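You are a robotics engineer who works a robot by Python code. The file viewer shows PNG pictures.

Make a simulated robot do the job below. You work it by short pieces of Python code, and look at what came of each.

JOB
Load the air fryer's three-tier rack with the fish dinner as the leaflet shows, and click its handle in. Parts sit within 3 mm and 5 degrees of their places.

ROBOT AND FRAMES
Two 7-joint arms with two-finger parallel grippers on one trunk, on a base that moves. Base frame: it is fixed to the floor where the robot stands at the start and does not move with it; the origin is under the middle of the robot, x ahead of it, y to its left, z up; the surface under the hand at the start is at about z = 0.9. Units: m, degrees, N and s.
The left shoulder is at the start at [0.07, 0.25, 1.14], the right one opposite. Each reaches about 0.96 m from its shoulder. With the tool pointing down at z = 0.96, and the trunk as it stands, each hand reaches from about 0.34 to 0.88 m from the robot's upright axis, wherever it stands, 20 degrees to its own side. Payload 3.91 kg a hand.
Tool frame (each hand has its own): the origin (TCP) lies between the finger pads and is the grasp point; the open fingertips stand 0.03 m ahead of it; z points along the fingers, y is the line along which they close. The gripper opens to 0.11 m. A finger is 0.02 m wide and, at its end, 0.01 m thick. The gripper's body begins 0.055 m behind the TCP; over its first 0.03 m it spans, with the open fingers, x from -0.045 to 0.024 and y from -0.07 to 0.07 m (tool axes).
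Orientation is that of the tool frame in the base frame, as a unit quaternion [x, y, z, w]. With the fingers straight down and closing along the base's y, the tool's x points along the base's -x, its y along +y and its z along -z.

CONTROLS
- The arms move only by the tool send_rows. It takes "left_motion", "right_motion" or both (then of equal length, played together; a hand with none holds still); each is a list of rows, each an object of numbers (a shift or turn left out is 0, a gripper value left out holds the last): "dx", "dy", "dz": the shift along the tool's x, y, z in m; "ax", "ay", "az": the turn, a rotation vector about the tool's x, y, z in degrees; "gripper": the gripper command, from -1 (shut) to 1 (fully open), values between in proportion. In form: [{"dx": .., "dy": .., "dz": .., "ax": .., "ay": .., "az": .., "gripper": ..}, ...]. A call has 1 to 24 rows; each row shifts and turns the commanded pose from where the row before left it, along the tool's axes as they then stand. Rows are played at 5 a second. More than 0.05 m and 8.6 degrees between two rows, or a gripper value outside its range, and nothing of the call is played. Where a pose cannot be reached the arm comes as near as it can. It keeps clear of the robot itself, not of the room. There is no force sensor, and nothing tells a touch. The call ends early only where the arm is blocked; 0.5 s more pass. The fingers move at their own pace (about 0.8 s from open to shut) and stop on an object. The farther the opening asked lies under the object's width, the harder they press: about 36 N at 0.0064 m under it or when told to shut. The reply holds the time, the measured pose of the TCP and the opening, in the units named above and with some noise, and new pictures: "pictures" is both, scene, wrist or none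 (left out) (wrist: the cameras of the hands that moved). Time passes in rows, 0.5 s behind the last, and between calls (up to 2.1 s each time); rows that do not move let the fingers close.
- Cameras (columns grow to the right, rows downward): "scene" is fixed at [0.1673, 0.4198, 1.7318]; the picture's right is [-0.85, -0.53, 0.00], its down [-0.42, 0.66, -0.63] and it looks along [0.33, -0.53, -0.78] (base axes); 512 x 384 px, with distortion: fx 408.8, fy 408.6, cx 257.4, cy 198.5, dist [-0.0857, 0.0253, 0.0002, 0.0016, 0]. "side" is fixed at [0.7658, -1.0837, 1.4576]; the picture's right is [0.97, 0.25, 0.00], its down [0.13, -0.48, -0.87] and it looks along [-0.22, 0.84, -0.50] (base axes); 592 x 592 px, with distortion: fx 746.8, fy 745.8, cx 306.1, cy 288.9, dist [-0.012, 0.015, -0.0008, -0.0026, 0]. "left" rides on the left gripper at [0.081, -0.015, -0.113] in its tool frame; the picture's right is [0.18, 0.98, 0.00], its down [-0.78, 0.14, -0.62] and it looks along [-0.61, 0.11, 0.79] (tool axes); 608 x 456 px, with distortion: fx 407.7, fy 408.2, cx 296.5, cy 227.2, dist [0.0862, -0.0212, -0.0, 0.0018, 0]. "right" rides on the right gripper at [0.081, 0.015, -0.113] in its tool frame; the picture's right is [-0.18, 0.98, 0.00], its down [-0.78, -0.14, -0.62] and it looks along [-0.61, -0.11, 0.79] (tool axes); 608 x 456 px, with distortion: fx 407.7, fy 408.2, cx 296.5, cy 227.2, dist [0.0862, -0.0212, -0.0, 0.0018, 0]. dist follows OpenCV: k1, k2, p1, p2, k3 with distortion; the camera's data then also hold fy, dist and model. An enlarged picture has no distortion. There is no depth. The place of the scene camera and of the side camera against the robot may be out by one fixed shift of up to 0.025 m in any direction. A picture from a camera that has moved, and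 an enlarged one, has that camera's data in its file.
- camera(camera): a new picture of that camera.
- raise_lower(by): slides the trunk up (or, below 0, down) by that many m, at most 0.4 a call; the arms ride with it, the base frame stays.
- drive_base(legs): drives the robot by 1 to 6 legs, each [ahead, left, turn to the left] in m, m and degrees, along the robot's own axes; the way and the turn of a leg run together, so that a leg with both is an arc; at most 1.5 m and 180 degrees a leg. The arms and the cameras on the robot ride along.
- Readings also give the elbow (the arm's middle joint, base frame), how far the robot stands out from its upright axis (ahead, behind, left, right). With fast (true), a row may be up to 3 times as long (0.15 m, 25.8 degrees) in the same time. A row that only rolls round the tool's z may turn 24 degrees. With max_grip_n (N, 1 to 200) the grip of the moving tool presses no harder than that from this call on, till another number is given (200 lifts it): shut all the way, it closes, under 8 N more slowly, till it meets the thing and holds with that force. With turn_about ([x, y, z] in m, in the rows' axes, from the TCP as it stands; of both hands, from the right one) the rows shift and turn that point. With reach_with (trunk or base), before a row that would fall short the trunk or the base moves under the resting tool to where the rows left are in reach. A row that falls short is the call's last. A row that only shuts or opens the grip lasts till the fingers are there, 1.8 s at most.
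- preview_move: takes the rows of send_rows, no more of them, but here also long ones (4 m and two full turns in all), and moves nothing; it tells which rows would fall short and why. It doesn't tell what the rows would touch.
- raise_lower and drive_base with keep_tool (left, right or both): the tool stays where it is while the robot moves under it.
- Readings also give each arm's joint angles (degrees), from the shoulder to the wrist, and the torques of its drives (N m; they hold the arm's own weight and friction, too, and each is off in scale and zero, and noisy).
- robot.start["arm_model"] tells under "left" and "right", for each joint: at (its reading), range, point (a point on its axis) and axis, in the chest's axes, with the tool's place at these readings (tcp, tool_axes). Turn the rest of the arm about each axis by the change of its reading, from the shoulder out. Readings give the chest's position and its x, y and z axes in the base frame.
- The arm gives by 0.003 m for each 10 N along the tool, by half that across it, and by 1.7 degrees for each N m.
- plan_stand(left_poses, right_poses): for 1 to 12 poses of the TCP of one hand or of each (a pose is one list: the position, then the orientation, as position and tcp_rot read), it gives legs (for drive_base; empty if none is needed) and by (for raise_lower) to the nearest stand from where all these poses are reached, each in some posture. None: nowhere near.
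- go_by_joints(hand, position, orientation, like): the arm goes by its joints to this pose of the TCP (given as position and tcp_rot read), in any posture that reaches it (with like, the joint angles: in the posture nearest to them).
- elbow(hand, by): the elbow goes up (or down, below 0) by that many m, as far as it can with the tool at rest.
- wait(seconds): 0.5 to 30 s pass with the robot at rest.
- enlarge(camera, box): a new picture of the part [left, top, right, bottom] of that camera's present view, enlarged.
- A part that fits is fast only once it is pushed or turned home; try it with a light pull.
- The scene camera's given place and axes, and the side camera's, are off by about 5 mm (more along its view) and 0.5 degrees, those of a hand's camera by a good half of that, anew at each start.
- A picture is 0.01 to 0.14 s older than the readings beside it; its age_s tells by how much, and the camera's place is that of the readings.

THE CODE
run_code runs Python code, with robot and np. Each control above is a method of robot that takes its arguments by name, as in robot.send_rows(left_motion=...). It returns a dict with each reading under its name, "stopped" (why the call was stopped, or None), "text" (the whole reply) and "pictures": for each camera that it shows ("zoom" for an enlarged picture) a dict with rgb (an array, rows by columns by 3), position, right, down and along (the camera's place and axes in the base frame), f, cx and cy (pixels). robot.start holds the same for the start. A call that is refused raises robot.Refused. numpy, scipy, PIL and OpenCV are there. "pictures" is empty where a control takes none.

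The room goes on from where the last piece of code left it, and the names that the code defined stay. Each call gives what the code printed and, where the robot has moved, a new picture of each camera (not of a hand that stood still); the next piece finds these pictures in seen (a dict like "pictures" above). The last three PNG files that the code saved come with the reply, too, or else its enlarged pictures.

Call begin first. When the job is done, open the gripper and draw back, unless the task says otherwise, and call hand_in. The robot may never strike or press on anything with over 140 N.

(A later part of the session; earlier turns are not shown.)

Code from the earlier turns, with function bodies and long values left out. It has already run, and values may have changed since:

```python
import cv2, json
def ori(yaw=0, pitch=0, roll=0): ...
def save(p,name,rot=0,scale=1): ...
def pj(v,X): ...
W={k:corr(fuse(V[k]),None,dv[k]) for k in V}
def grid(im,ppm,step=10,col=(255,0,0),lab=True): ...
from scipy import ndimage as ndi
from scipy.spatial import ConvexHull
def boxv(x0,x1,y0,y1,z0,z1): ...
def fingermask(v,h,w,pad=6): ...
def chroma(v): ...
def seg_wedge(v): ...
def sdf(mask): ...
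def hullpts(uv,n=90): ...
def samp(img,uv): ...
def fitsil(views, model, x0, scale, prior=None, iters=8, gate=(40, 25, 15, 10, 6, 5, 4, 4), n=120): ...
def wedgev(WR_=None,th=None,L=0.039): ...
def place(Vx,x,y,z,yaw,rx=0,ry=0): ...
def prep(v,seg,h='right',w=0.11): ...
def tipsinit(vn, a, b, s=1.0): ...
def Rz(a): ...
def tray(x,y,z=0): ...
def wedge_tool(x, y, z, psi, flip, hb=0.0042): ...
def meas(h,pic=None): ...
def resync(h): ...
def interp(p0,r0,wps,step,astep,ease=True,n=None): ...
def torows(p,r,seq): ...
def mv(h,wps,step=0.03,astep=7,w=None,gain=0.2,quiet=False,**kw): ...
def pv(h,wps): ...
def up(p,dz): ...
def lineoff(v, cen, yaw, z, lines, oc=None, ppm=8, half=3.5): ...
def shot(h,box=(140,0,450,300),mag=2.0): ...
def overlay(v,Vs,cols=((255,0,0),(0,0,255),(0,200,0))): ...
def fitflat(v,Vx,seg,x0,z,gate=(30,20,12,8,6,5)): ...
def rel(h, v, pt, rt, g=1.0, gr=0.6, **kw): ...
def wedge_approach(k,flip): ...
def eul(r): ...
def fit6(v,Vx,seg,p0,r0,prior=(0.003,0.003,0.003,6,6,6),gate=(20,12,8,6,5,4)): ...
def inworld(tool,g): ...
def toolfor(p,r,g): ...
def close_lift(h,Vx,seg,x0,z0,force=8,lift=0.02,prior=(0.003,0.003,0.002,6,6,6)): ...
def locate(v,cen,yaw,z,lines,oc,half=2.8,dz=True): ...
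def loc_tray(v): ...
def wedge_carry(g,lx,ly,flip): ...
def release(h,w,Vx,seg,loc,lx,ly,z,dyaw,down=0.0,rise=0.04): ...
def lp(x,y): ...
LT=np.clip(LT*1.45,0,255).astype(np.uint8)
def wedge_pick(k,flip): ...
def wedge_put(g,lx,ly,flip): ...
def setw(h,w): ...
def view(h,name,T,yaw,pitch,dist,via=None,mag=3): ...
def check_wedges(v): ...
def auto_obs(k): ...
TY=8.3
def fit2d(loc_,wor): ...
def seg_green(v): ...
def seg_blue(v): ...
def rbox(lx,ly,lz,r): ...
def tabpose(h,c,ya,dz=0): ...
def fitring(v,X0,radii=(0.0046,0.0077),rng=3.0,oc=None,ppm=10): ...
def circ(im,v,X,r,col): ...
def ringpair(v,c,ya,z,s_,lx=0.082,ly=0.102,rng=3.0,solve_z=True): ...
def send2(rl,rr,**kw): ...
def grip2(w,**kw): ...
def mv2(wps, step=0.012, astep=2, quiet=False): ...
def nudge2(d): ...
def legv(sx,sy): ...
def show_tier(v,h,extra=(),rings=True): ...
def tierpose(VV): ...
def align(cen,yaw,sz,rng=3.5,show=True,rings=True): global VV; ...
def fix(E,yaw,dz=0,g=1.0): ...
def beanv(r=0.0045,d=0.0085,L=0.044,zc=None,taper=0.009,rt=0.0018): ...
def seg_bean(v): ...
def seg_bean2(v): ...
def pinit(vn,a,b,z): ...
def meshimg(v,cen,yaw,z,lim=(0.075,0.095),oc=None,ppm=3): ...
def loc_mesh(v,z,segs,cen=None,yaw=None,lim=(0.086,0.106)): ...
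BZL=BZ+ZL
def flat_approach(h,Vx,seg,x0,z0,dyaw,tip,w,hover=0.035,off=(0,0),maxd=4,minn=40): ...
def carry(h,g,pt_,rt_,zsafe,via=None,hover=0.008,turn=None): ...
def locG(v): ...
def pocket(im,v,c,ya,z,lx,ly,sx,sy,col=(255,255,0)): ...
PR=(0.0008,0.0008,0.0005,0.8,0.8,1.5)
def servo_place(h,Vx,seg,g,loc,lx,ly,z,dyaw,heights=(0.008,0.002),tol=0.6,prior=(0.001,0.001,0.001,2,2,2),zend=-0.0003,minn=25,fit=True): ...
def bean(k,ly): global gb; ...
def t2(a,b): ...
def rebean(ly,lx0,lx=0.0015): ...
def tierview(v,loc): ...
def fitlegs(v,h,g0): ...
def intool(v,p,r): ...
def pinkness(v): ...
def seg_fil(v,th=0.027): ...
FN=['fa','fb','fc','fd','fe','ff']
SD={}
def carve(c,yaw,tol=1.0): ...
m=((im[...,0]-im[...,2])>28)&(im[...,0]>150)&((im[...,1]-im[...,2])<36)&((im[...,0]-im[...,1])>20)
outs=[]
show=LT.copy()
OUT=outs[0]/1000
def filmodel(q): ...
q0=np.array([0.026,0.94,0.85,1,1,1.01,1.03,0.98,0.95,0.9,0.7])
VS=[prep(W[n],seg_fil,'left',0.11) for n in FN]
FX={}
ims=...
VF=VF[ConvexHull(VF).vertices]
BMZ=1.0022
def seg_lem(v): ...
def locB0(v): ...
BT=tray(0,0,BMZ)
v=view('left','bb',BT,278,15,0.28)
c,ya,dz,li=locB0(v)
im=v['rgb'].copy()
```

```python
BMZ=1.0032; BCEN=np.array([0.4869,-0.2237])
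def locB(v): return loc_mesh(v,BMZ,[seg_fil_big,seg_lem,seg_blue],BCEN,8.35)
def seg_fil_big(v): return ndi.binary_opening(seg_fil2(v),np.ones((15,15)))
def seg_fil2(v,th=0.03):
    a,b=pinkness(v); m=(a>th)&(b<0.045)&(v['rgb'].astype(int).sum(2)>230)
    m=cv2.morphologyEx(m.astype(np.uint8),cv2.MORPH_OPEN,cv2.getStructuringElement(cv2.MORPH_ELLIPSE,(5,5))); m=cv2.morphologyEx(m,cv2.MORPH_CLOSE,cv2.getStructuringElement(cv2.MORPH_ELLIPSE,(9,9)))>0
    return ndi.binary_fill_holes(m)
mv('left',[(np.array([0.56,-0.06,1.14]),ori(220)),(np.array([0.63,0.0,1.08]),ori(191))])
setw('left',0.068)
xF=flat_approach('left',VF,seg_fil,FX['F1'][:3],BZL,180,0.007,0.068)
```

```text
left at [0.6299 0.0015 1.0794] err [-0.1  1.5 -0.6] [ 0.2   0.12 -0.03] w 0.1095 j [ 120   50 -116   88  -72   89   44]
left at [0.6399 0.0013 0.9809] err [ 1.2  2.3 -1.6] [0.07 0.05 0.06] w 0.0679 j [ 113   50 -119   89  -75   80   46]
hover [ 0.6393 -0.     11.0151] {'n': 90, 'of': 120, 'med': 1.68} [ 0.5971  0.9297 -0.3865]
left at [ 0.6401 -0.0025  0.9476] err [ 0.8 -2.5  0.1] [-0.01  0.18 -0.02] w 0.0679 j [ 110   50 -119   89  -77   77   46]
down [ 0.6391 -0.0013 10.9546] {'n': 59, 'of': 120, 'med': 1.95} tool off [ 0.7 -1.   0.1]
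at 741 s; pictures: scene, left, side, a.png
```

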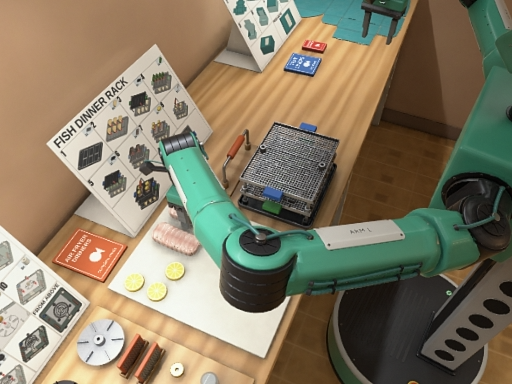

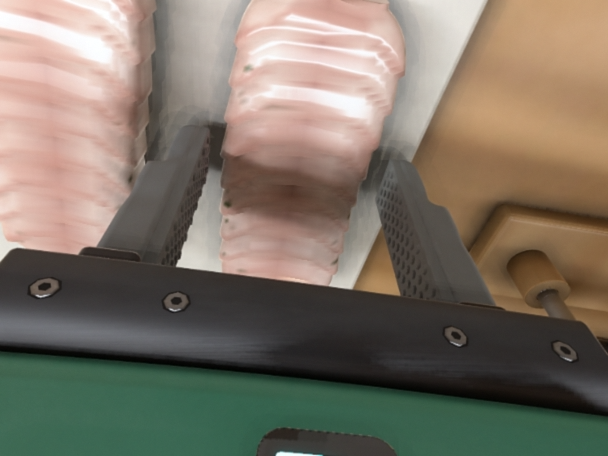

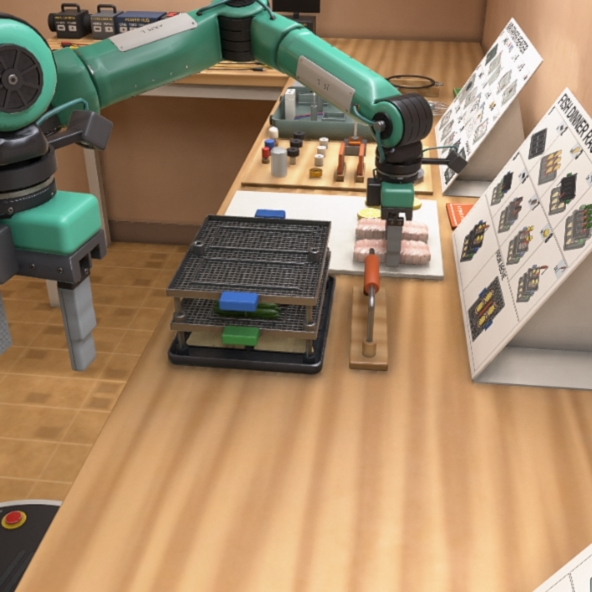

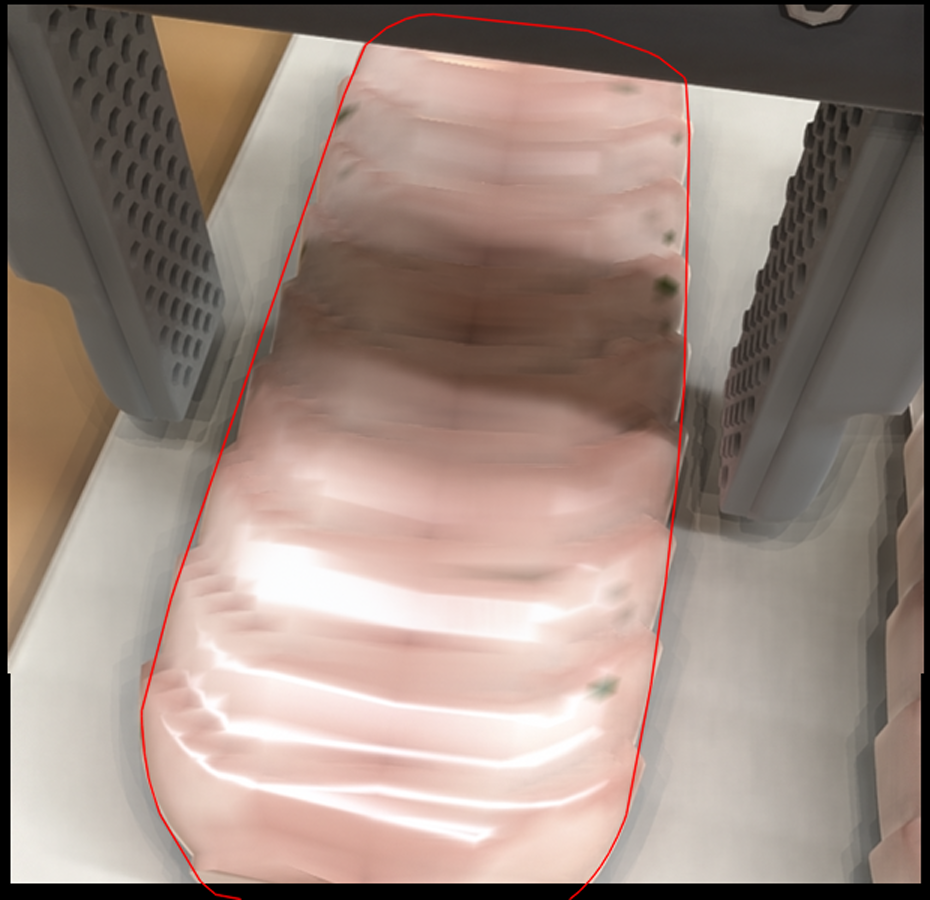

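```python
g0,g1=close_lift('left',VF,seg_fil,xF,BZL,force=8,lift=0.02,prior=(0.002,0.002,0.002,4,4,4))
print(g0[0],g1[0])
```

```text
closed at 0.0549
closed [ 0.6384 -0.0027 10.8196] {'n': 53, 'of': 120, 'med': 1.67} [-0.6257 -1.4053 -0.135 ]
left at [ 0.6385 -0.0031  0.9681] err [-0.5 -1.8  0.6] [-0.19 -0.15  0.07] w 0.0549 j [ 111   50 -118   90  -76   78   46]
lifted [ 0.3153 -0.0325 -0.7584] [-0.0907 -1.7967 -0.0139] {'n': 51, 'of': 120, 'med': 1.43} w 0.0549
[-0.0004  0.0003  0.0379] [-0.0001  0.0004  0.0386]
at 746 s; pictures: scene, left, side, a.png
```

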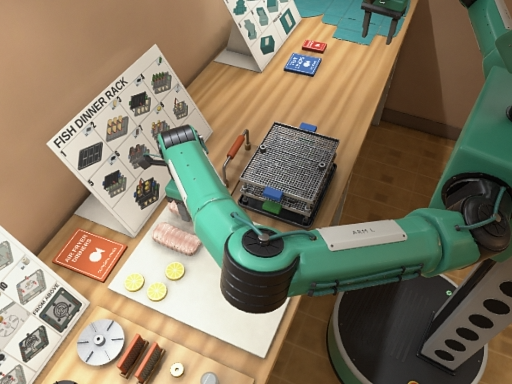

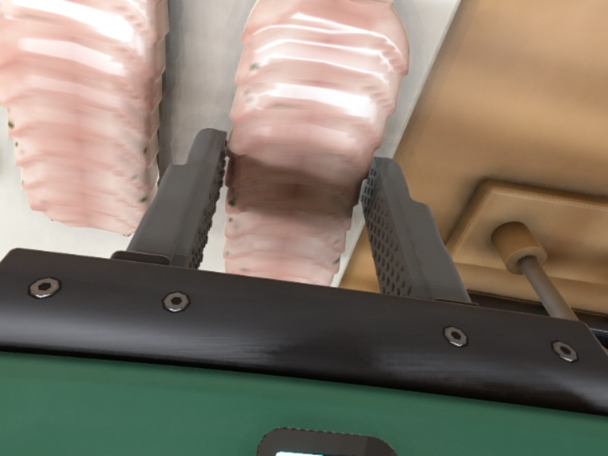

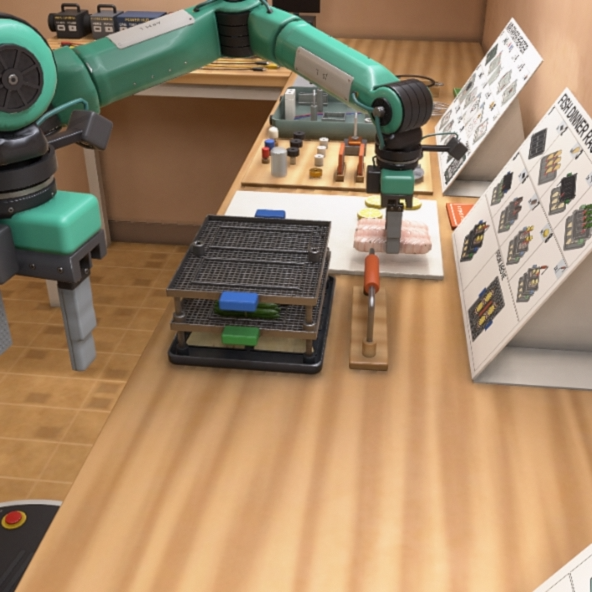

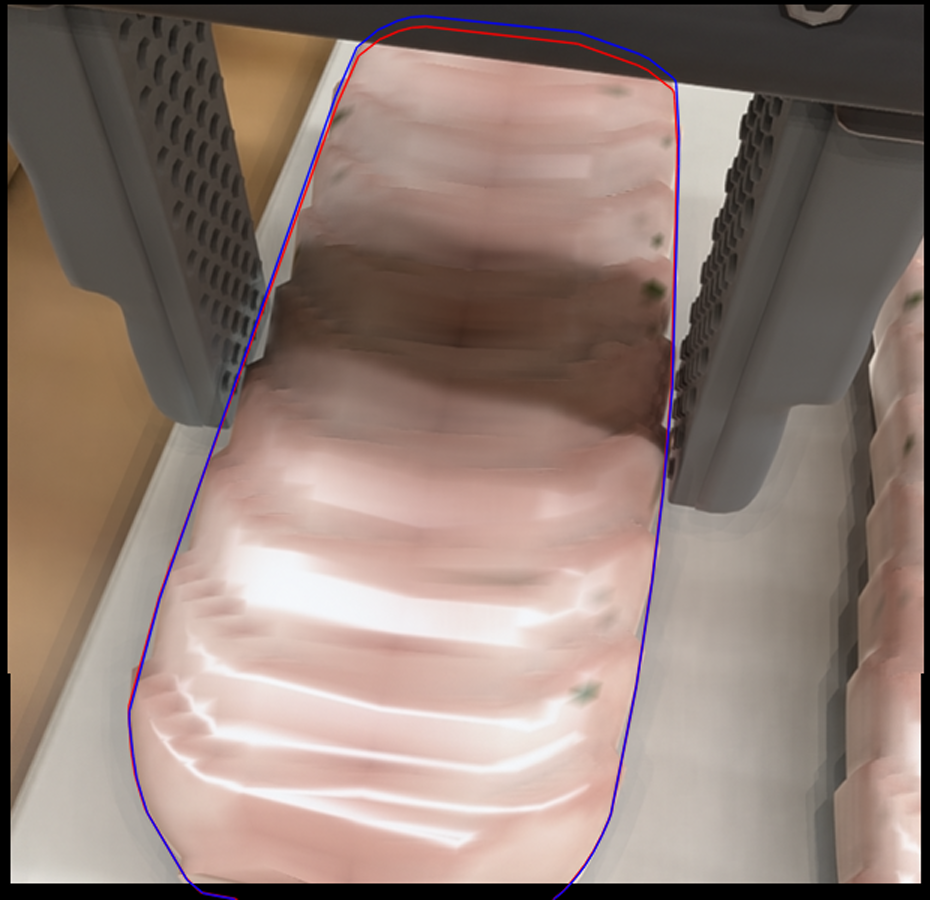

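```python
def btier(x,y,z): return np.r_[BCEN,z]+Rz(8.35).apply([x,y,0])
carry('left',g0,btier(0,-0.05,BMZ),Rz(8.35),1.05,hover=0.012)
v=shot('left',(60,0,540,300),2.0); c,ya,dz,li=locB(v); print(c,ya,dz,li)
p0,r0=inworld(v['tool'],g0); p1,r1,x,info=fit6(v,VF,seg_fil2,p0,r0,PR); print(x[:3]*1000,x[3:],info)
print(Rz(-ya).apply(p0-np.r_[c,BMZ+dz])*1000)
im=overlay(v,[r0.apply(VF)+p0]); pocket(im,v,c,ya,BMZ+dz+0.004,0,-0.05,0.134,0.067); pocket(im,v,c,ya,BMZ+dz+0.004,0,0.05,0.134,0.067)
cs,_=cv2.findContours(seg_fil2(v).astype(np.uint8),cv2.RETR_LIST,cv2.CHAIN_APPROX_NONE); cv2.drawContours(im,cs,-1,(0,0,255),1)
save(im,'a.png',2,1.5)
```

```text
left at [ 0.4922 -0.2739  1.0894] err [-2.2 -1.2  1.5] [-0.15  0.27  0.09] w 0.0549 j [ 124   30 -109  111  -62   80   82]
left at [ 0.4952 -0.2729  1.0525] err [ 0.8 -0.2 -0.6] [ 0.09 -0.15  0.1 ] w 0.0549 j [ 122   30 -111  112  -66   77   84]
[ 0.4886 -0.2241] 8.35519064283752 -0.0010962285771818198 (array([ 1.59, -0.67,  0.01, -1.1 ]), np.float64(0.43), 7049)
[ 0.0641 -0.0038 -0.1247] [-0.0313 -0.1437  0.0289] {'n': 47, 'of': 120, 'med': 1.44}
[ -0.8162 -49.7947  12.5912]
at 754 s; pictures: scene, left, side, a.png
```

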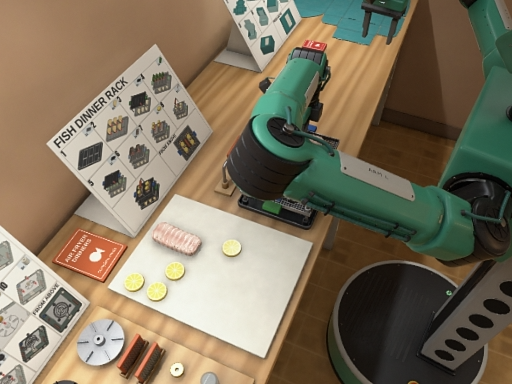

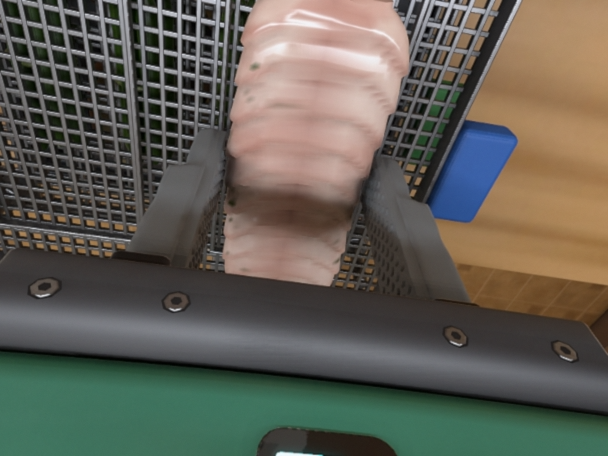

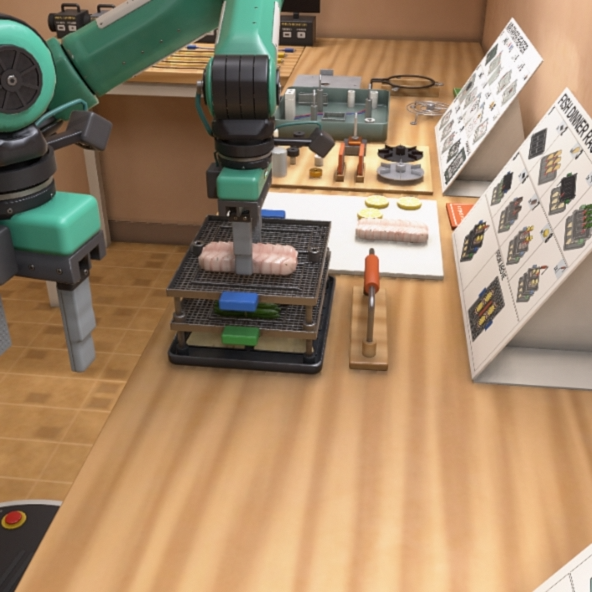

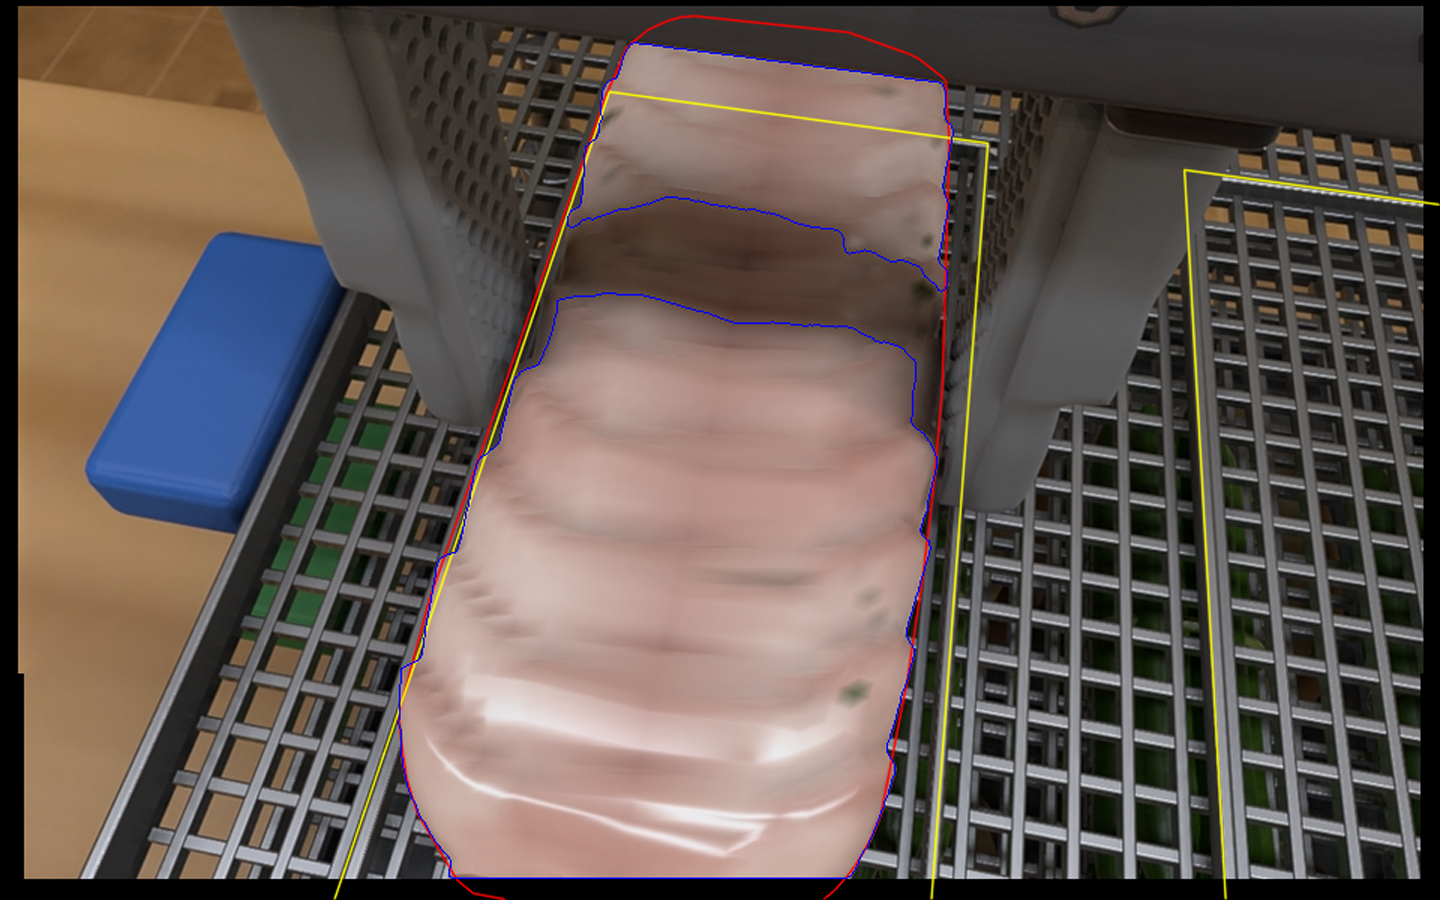

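```python
shot.__defaults__=((30,0,540,300),2.0)
v=servo_place('left',VF,seg_fil2,g0,locB,0,-0.05,BMZ,0,heights=(0.012,0.003),prior=PR,fit=False)
v=release('left',0.068,VF,seg_fil2,locB,0,-0.05,BMZ,0,rise=0.05)
```

```text
h 0.012 off [-0.8  0.2 12.6] [ 0.  -0.1  0.1] inhand [ 0.1  0.  -0.1] [-0.1 -0.1  0. ] 48 1.37 loc [ 1.61 -0.66 -0.   -1.11] 0.45
h 0.003 off [-0.  -0.3  4.5] [ 0.  -0.1  0.1] inhand [ 0.1  0.  -0.1] [-0.1 -0.1  0. ] 45 1.36 loc [ 0.26 -0.08 -0.05 -0.23] 0.46
h -0.0003 off [ 0.5 -0.2  0. ] [ 0.1 -0.2  0.2] inhand [ 0.   0.  -0.1] [-0.1 -0.1 -0.1] 47 1.44 loc [ 0.41 -0.78  0.01 -0.25] 0.47
PLACED off mm [ 1.5 -0.3] deg -0.0 {'n': 87, 'of': 120, 'med': 1.7} (array([ 1.02,  0.04, -0.03, -1.22]), np.float64(0.45), 12421)
at 761 s; pictures: scene, left, side, a.png, b.png
```

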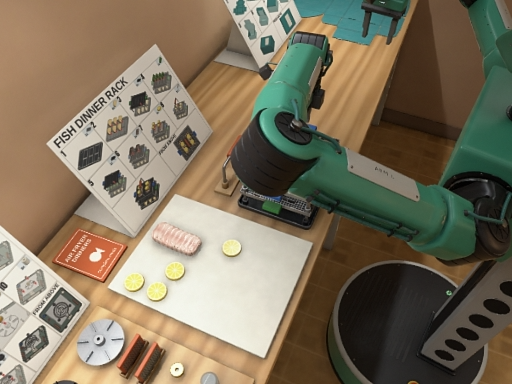

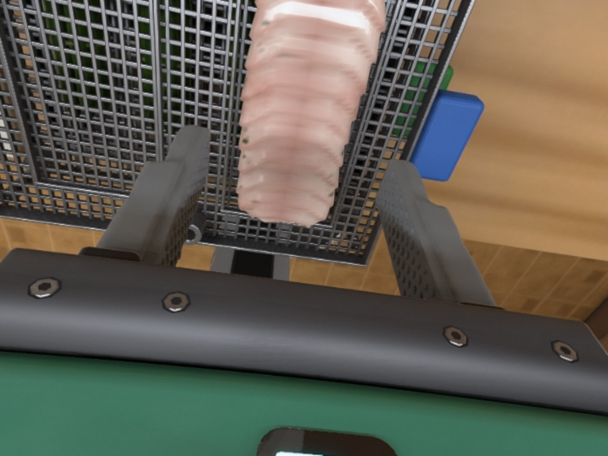

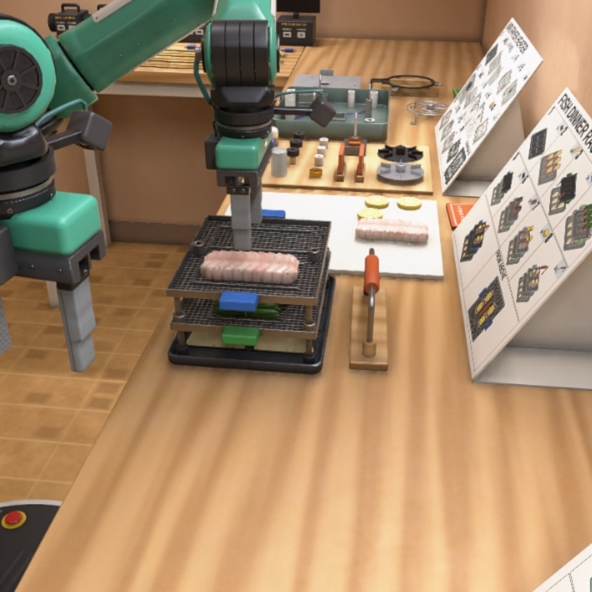

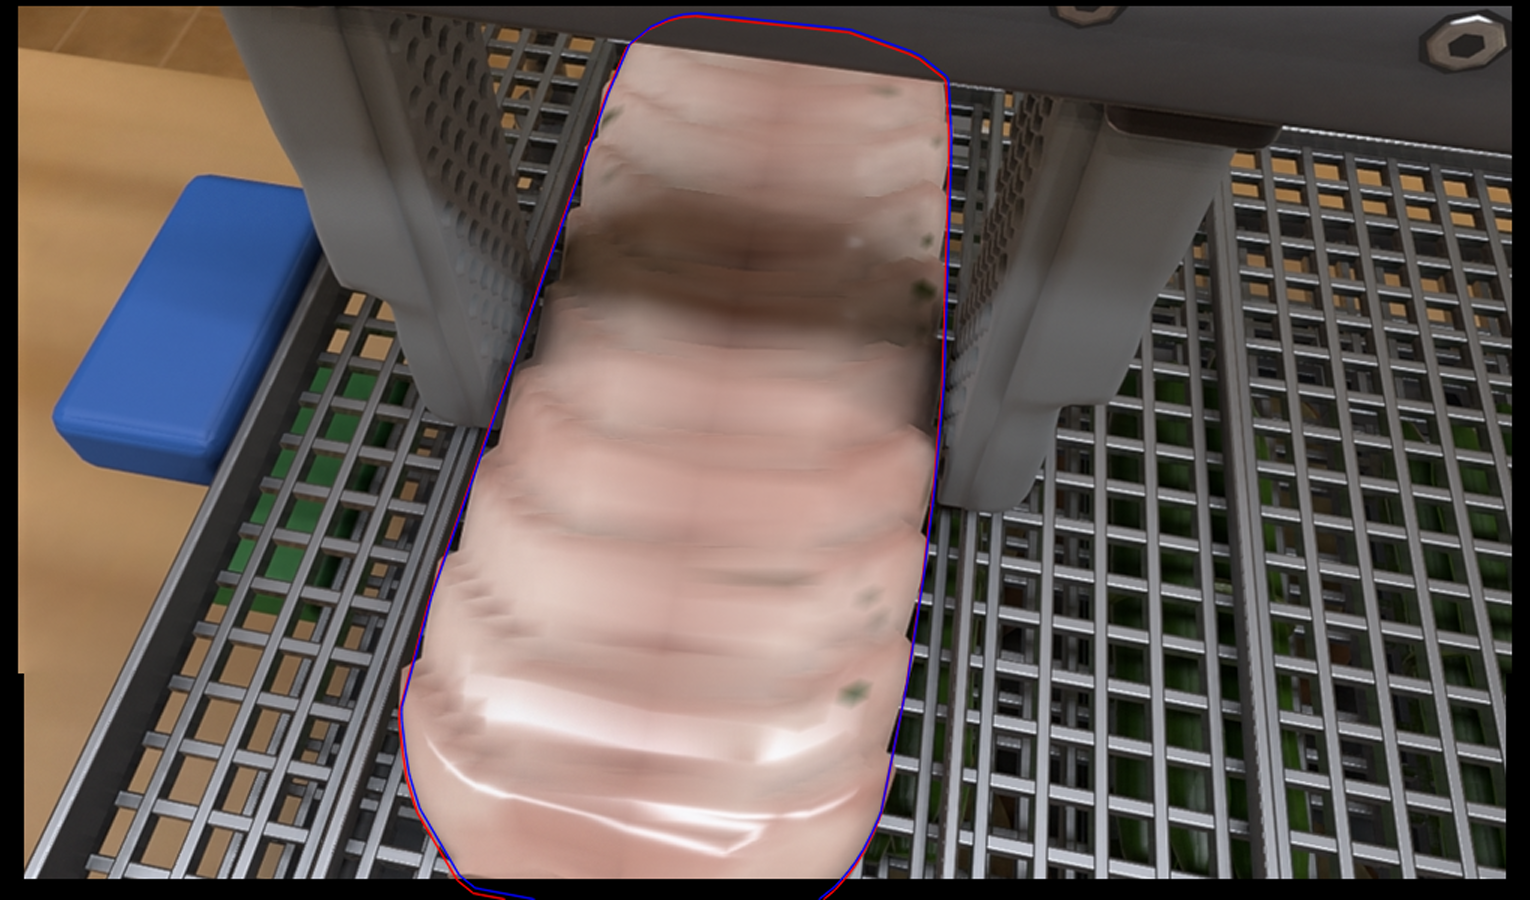

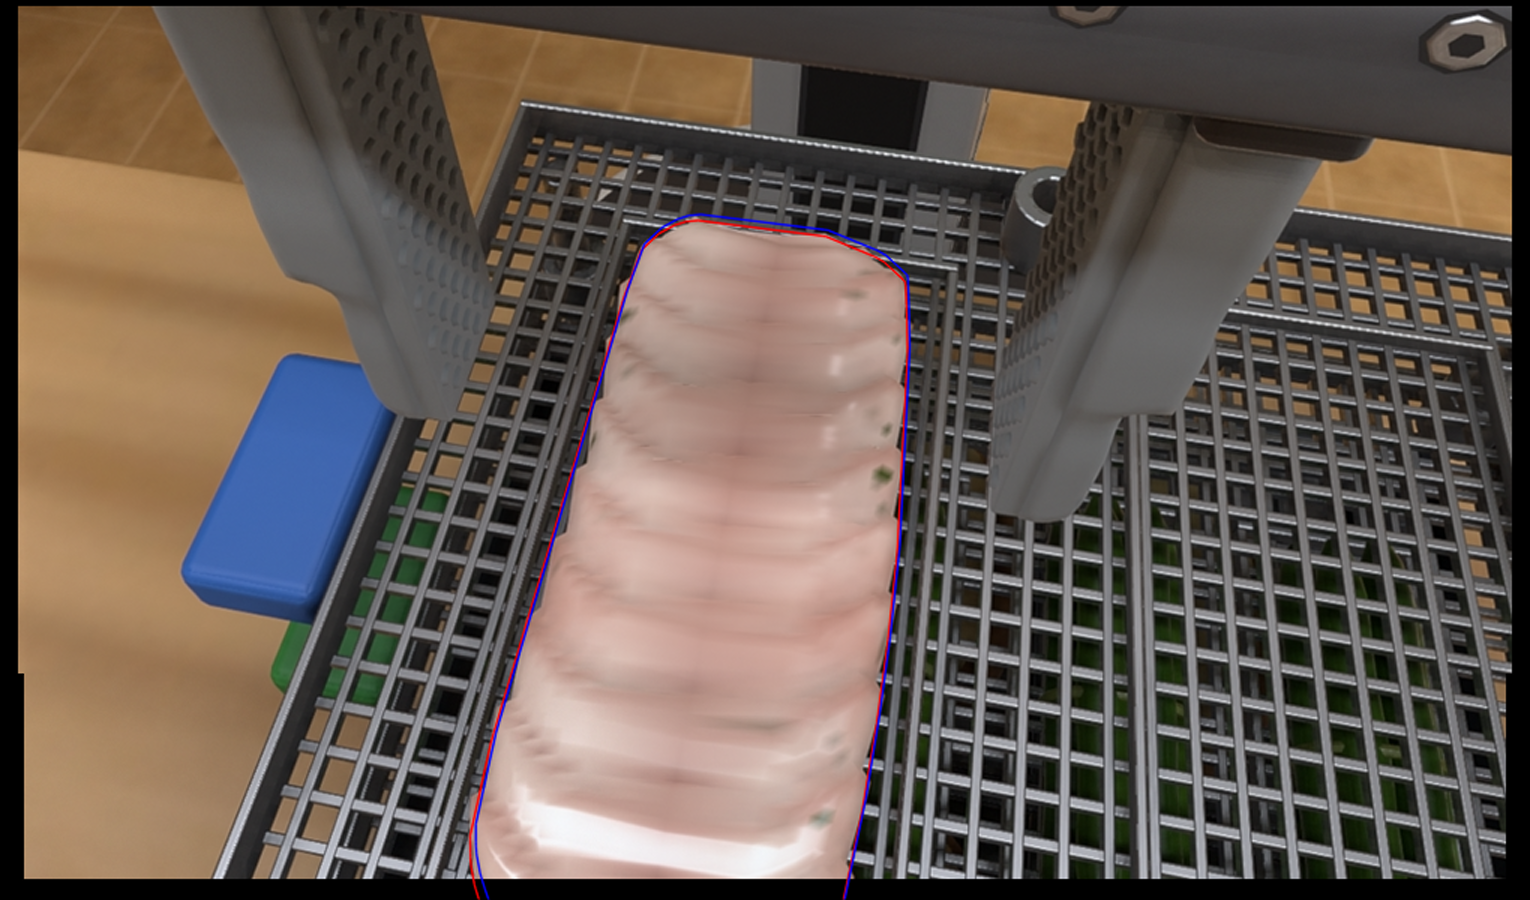

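```python
mv('left',[(np.array([0.52,-0.20,1.12]),ori(188)),(np.array([0.625,0.08,1.09]),ori(186))],step=0.03)
xF=flat_approach('left',VF,seg_fil,FX['F2'][:3],BZL,180,0.007,0.068)
g0,g1=close_lift('left',VF,seg_fil,xF,BZL,force=8,lift=0.02,prior=(0.002,0.002,0.002,4,4,4))
print(g0[0],g1[0])
```

```text
left at [0.6234 0.0805 1.092 ] err [-1.6  0.5  2. ] [-0.29  0.05  0.05] w 0.0679 j [ 122   57 -116   84  -73   93   30]
left at [0.6261 0.0796 0.9829] err [-0.9 -0.5  0.4] [-0.08 -0.11 -0.14] w 0.0679 j [ 113   58 -118   88  -78   82   32]
hover [0.6276 0.0801 6.0968] {'n': 88, 'of': 120, 'med': 1.65} [ 0.6026 -0.1031 -0.1467]
left at [0.627  0.0779 0.9483] err [-0.6 -2.2  0.8] [-0.04 -0.12 -0.03] w 0.0679 j [ 110   58 -119   88  -79   78   32]
down [0.6264 0.0789 5.8741] {'n': 61, 'of': 120, 'med': 1.53} tool off [ 0.6 -1.   1. ]
closed at 0.055
closed [0.6268 0.0793 5.5265] {'n': 50, 'of': 120, 'med': 1.75} [ 0.3457  0.3135 -0.3476]
left at [0.6272 0.0804 0.9665] err [ 0.8  1.4 -1. ] [-0.15  0.1  -0.18] w 0.055 j [ 113   58 -120   87  -77   80   31]
lifted [ 0.4632  0.0123 -1.1671] [-0.0104 -1.9508  0.1604] {'n': 49, 'of': 120, 'med': 1.12} w 0.055
[-0.0011  0.0003  0.0367] [-0.0007  0.0003  0.0378]
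at 774 s; pictures: scene, left, side, a.png
```

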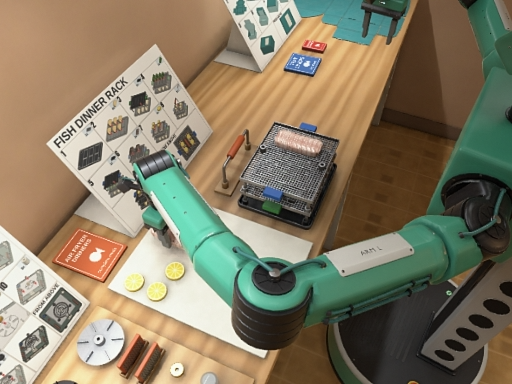

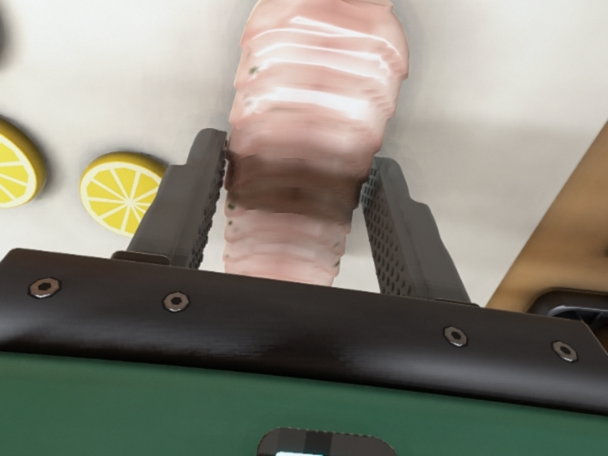

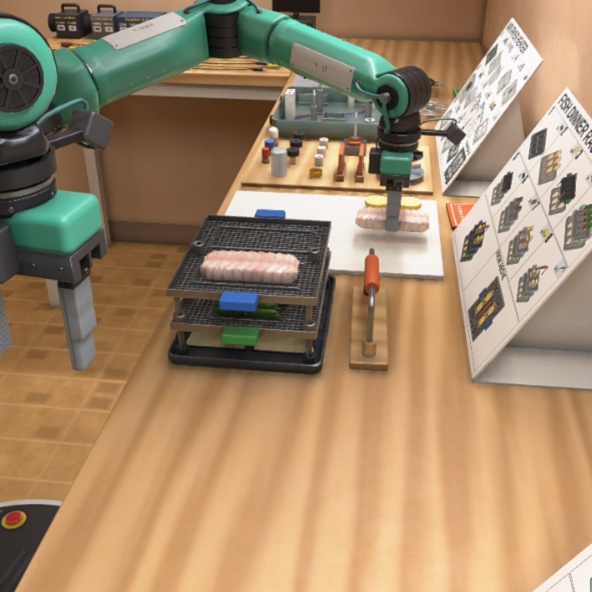

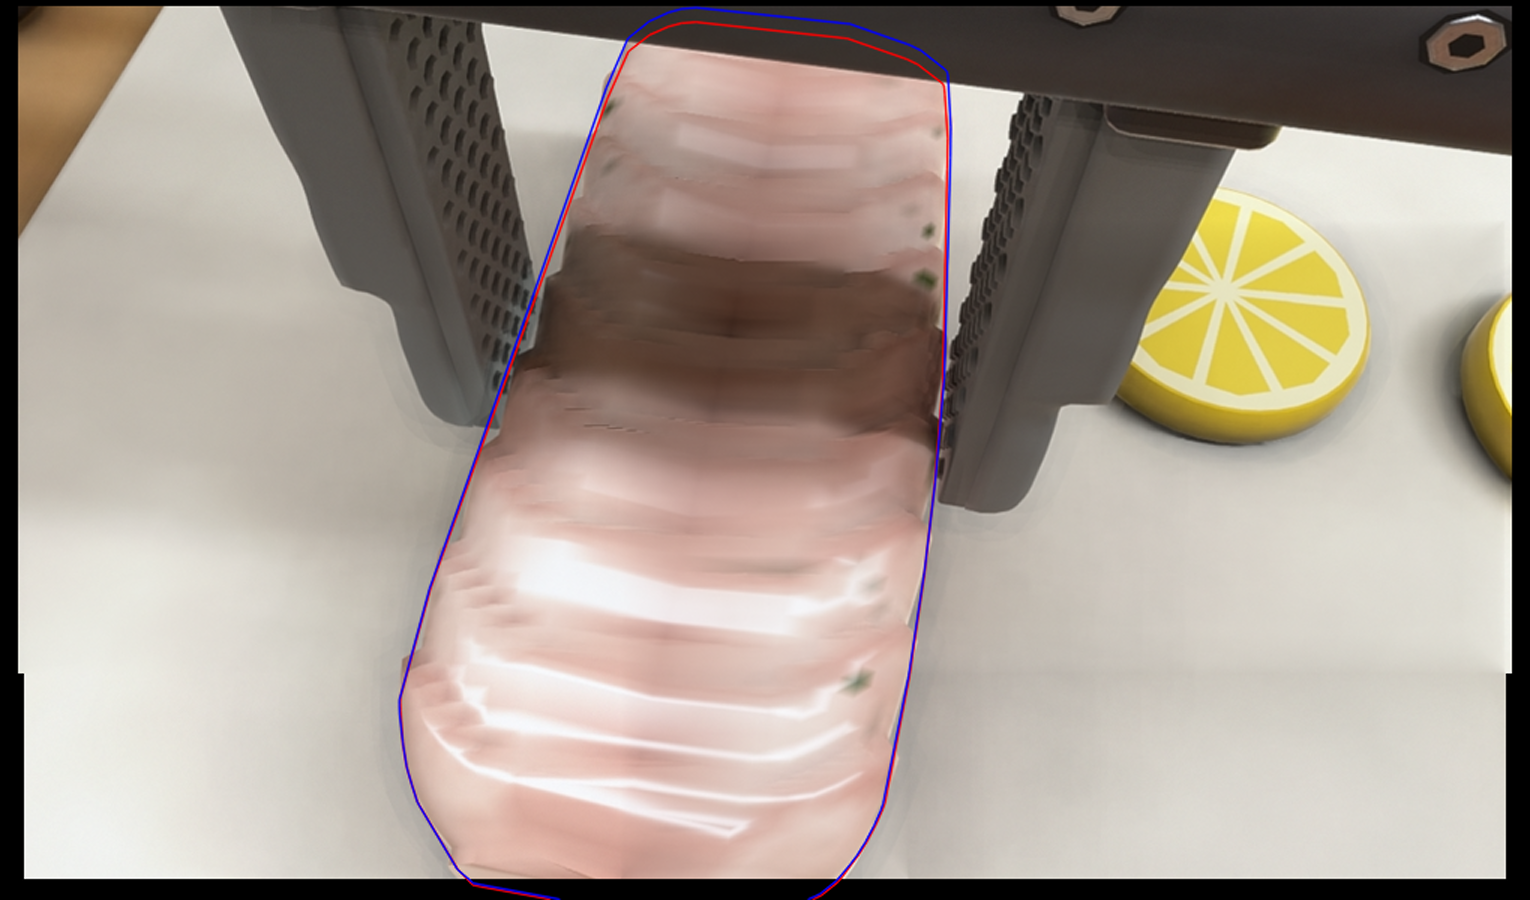

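```python
carry('left',g0,btier(0,0.05,BMZ),Rz(8.35),1.05,hover=0.012)
v=servo_place('left',VF,seg_fil2,g0,locB,-0.0004,0.05,BMZ,0,heights=(0.012,0.003),prior=PR,fit=False,zend=-0.0006)
v=release('left',0.068,VF,seg_fil2,locB,0,0.05,BMZ,0,rise=0.05)
setw('left',0.11)
TV={}
def tview(name,lx,ly,yaw,pitch,dist,z=0.012,via=None):
    v=view('left',name,btier(lx,ly,BMZ+z),yaw,pitch,dist,via=via); v=tierview(v,locB); TV[name]=v; return v
tview('t1',0,0.035,278,-15,0.30); tview('t2',0.02,0,188,-15,0.32); tview('t3',0,-0.035,98,-15,0.30); tview('t4',-0.02,0,8,-15,0.32)
VS=[prep(TV[n],seg_fil2,'left',0.11) for n in TV]
FP={}
for s_ in(1,-1):
    x0=np.r_[tray(0,s_*0.05,0)[:2],TY]
    for i,n in enumerate(TV):
        x,info=fitsil(VS[i:i+1],lambda x:place(VF,x[0],x[1],BMZ,x[2]),x0,[1e-3,1e-3,1],gate=(15,10,8,6,5)); print(s_,n,np.round(Rz(-TY).apply(np.r_[x[:2]-x0[:2],0])*1000,1)[:2],round(x[2]-TY,1),info)
    x,info=fitsil(VS,lambda x:place(VF,x[0],x[1],BMZ+x[3],x[2]),np.r_[x0,0],[1e-3,1e-3,1,1e-3],gate=(15,10,8,6,5)); print('ALL',s_,np.round(Rz(-TY).apply(np.r_[x[:2]-x0[:2],0])*1000,1)[:2],round(x[2]-TY,1),x[3]*1000,info); FP[s_]=x
for n,f in(('t1','a.png'),('t2','b.png'),('t3','c.png')):
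    save(overlay(TV[n],[place(VF,*tray(0,s_*0.05,BMZ),TY) for s_ in(1,-1)]),f,2,0.8)
```

```text
left at [ 0.4812 -0.1732  1.0869] err [0.4 0.5 0.3] [-0.08  0.21 -0.25] w 0.055 j [ 126   45 -110  117  -65   84   75]
left at [ 0.4816 -0.1749  1.0532] err [ 0.9 -1.2  1.4] [-0.05  0.19 -0.22] w 0.055 j [ 123   45 -113  119  -69   80   76]
h 0.012 off [ 1.1 -0.4 13.5] [-0.1  0.1 -0.3] inhand [ 0.2 -0.  -0.2] [-0.  -0.1  0. ] 48 1.58 loc [ 0.01 -0.9   0.09 -0.01] 0.38
h 0.003 off [-0.5 -0.1  2.4] [-0.   0.3  0.2] inhand [ 0.2 -0.  -0.2] [-0.  -0.1  0.1] 45 1.44 loc [ 0.87  0.06  0.09 -1.59] 0.4
h -0.0006 off [ 0.1  0.1 -0. ] [-0.1  0.2  0.2] inhand [ 0.2  0.  -0.2] [-0.  -0.1  0. ] 45 1.48 loc [ 0.3  -0.14  0.12 -0.57] 0.38
PLACED off mm [0.5 0.2] deg 0.3 {'n': 85, 'of': 120, 'med': 1.65} (array([ 0.26, -0.23,  0.1 , -0.67]), np.float64(0.4), 8723)
left at [ 0.4789 -0.1991  1.1807] err [ 1.4  0.8 -1.1] [ 0.26  0.14 -0.17] w 0.1101 j [ 144   28 -122  108  -51   93  159]
(array([0.97, 0.02, 0.02, 0.17]), np.float64(0.45), 16972)
left at [ 0.4991 -0.2151  1.2012] err [ 0.8 -0.3 -0.4] [-0.03  0.1   0.22] w 0.1101 j [ 135   38 -104  112  -67   88   79]
(array([ 0.52, -0.14,  0.12,  0.07]), np.float64(0.43), 20506)
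left at [ 0.4966 -0.2467  1.1813] err [ 0.3  0.8 -0.5] [ 0.07 -0.08  0.14] w 0.1101 j [118  41 -89 109 -61  86 -11]
(array([-0.98,  0.04,  0.09, -0.77]), np.float64(0.42), 17034)
left at [ 0.4775 -0.2324  1.2002] err [ 2.   0.3 -1.4] [ 0.25 -0.09  0.14] w 0.1101 j [ 117   35  -88  100  -50  106 -100]
(array([-0.1 , -0.29,  0.07, -0.03]), np.float64(0.46), 19375)
1 t1 [ 0.2 -0.1] 0.7 {'n': 98, 'of': 120, 'med': 1.87}
1 t2 [0.2 0.3] 0.7 {'n': 107, 'of': 120, 'med': 1.43}
1 t3 [0.4 0.7] 0.6 {'n': 93, 'of': 120, 'med': 1.6}
1 t4 [0.5 0.2] 0.6 {'n': 92, 'of': 120, 'med': 1.47}
ALL 1 [0.3 0.2] 0.7 -0.10617282404501446 {'n': 387, 'of': 480, 'med': 1.75}
-1 t1 [ 1.5 -0.9] 0.3 {'n': 84, 'of': 120, 'med': 1.58}
-1 t2 [ 1.2 -0.2] 0.0 {'n': 117, 'of': 120, 'med': 1.44}
-1 t3 [1.5 0.2] 0.3 {'n': 106, 'of': 120, 'med': 1.55}
-1 t4 [2.1 0. ] 0.2 {'n': 92, 'of': 120, 'med': 1.51}
ALL -1 [1.5 0. ] 0.2 0.46124175612129253 {'n': 405, 'of': 480, 'med': 1.72}
at 806 s; pictures: scene, left, side, a.png, b.png, c.png
```

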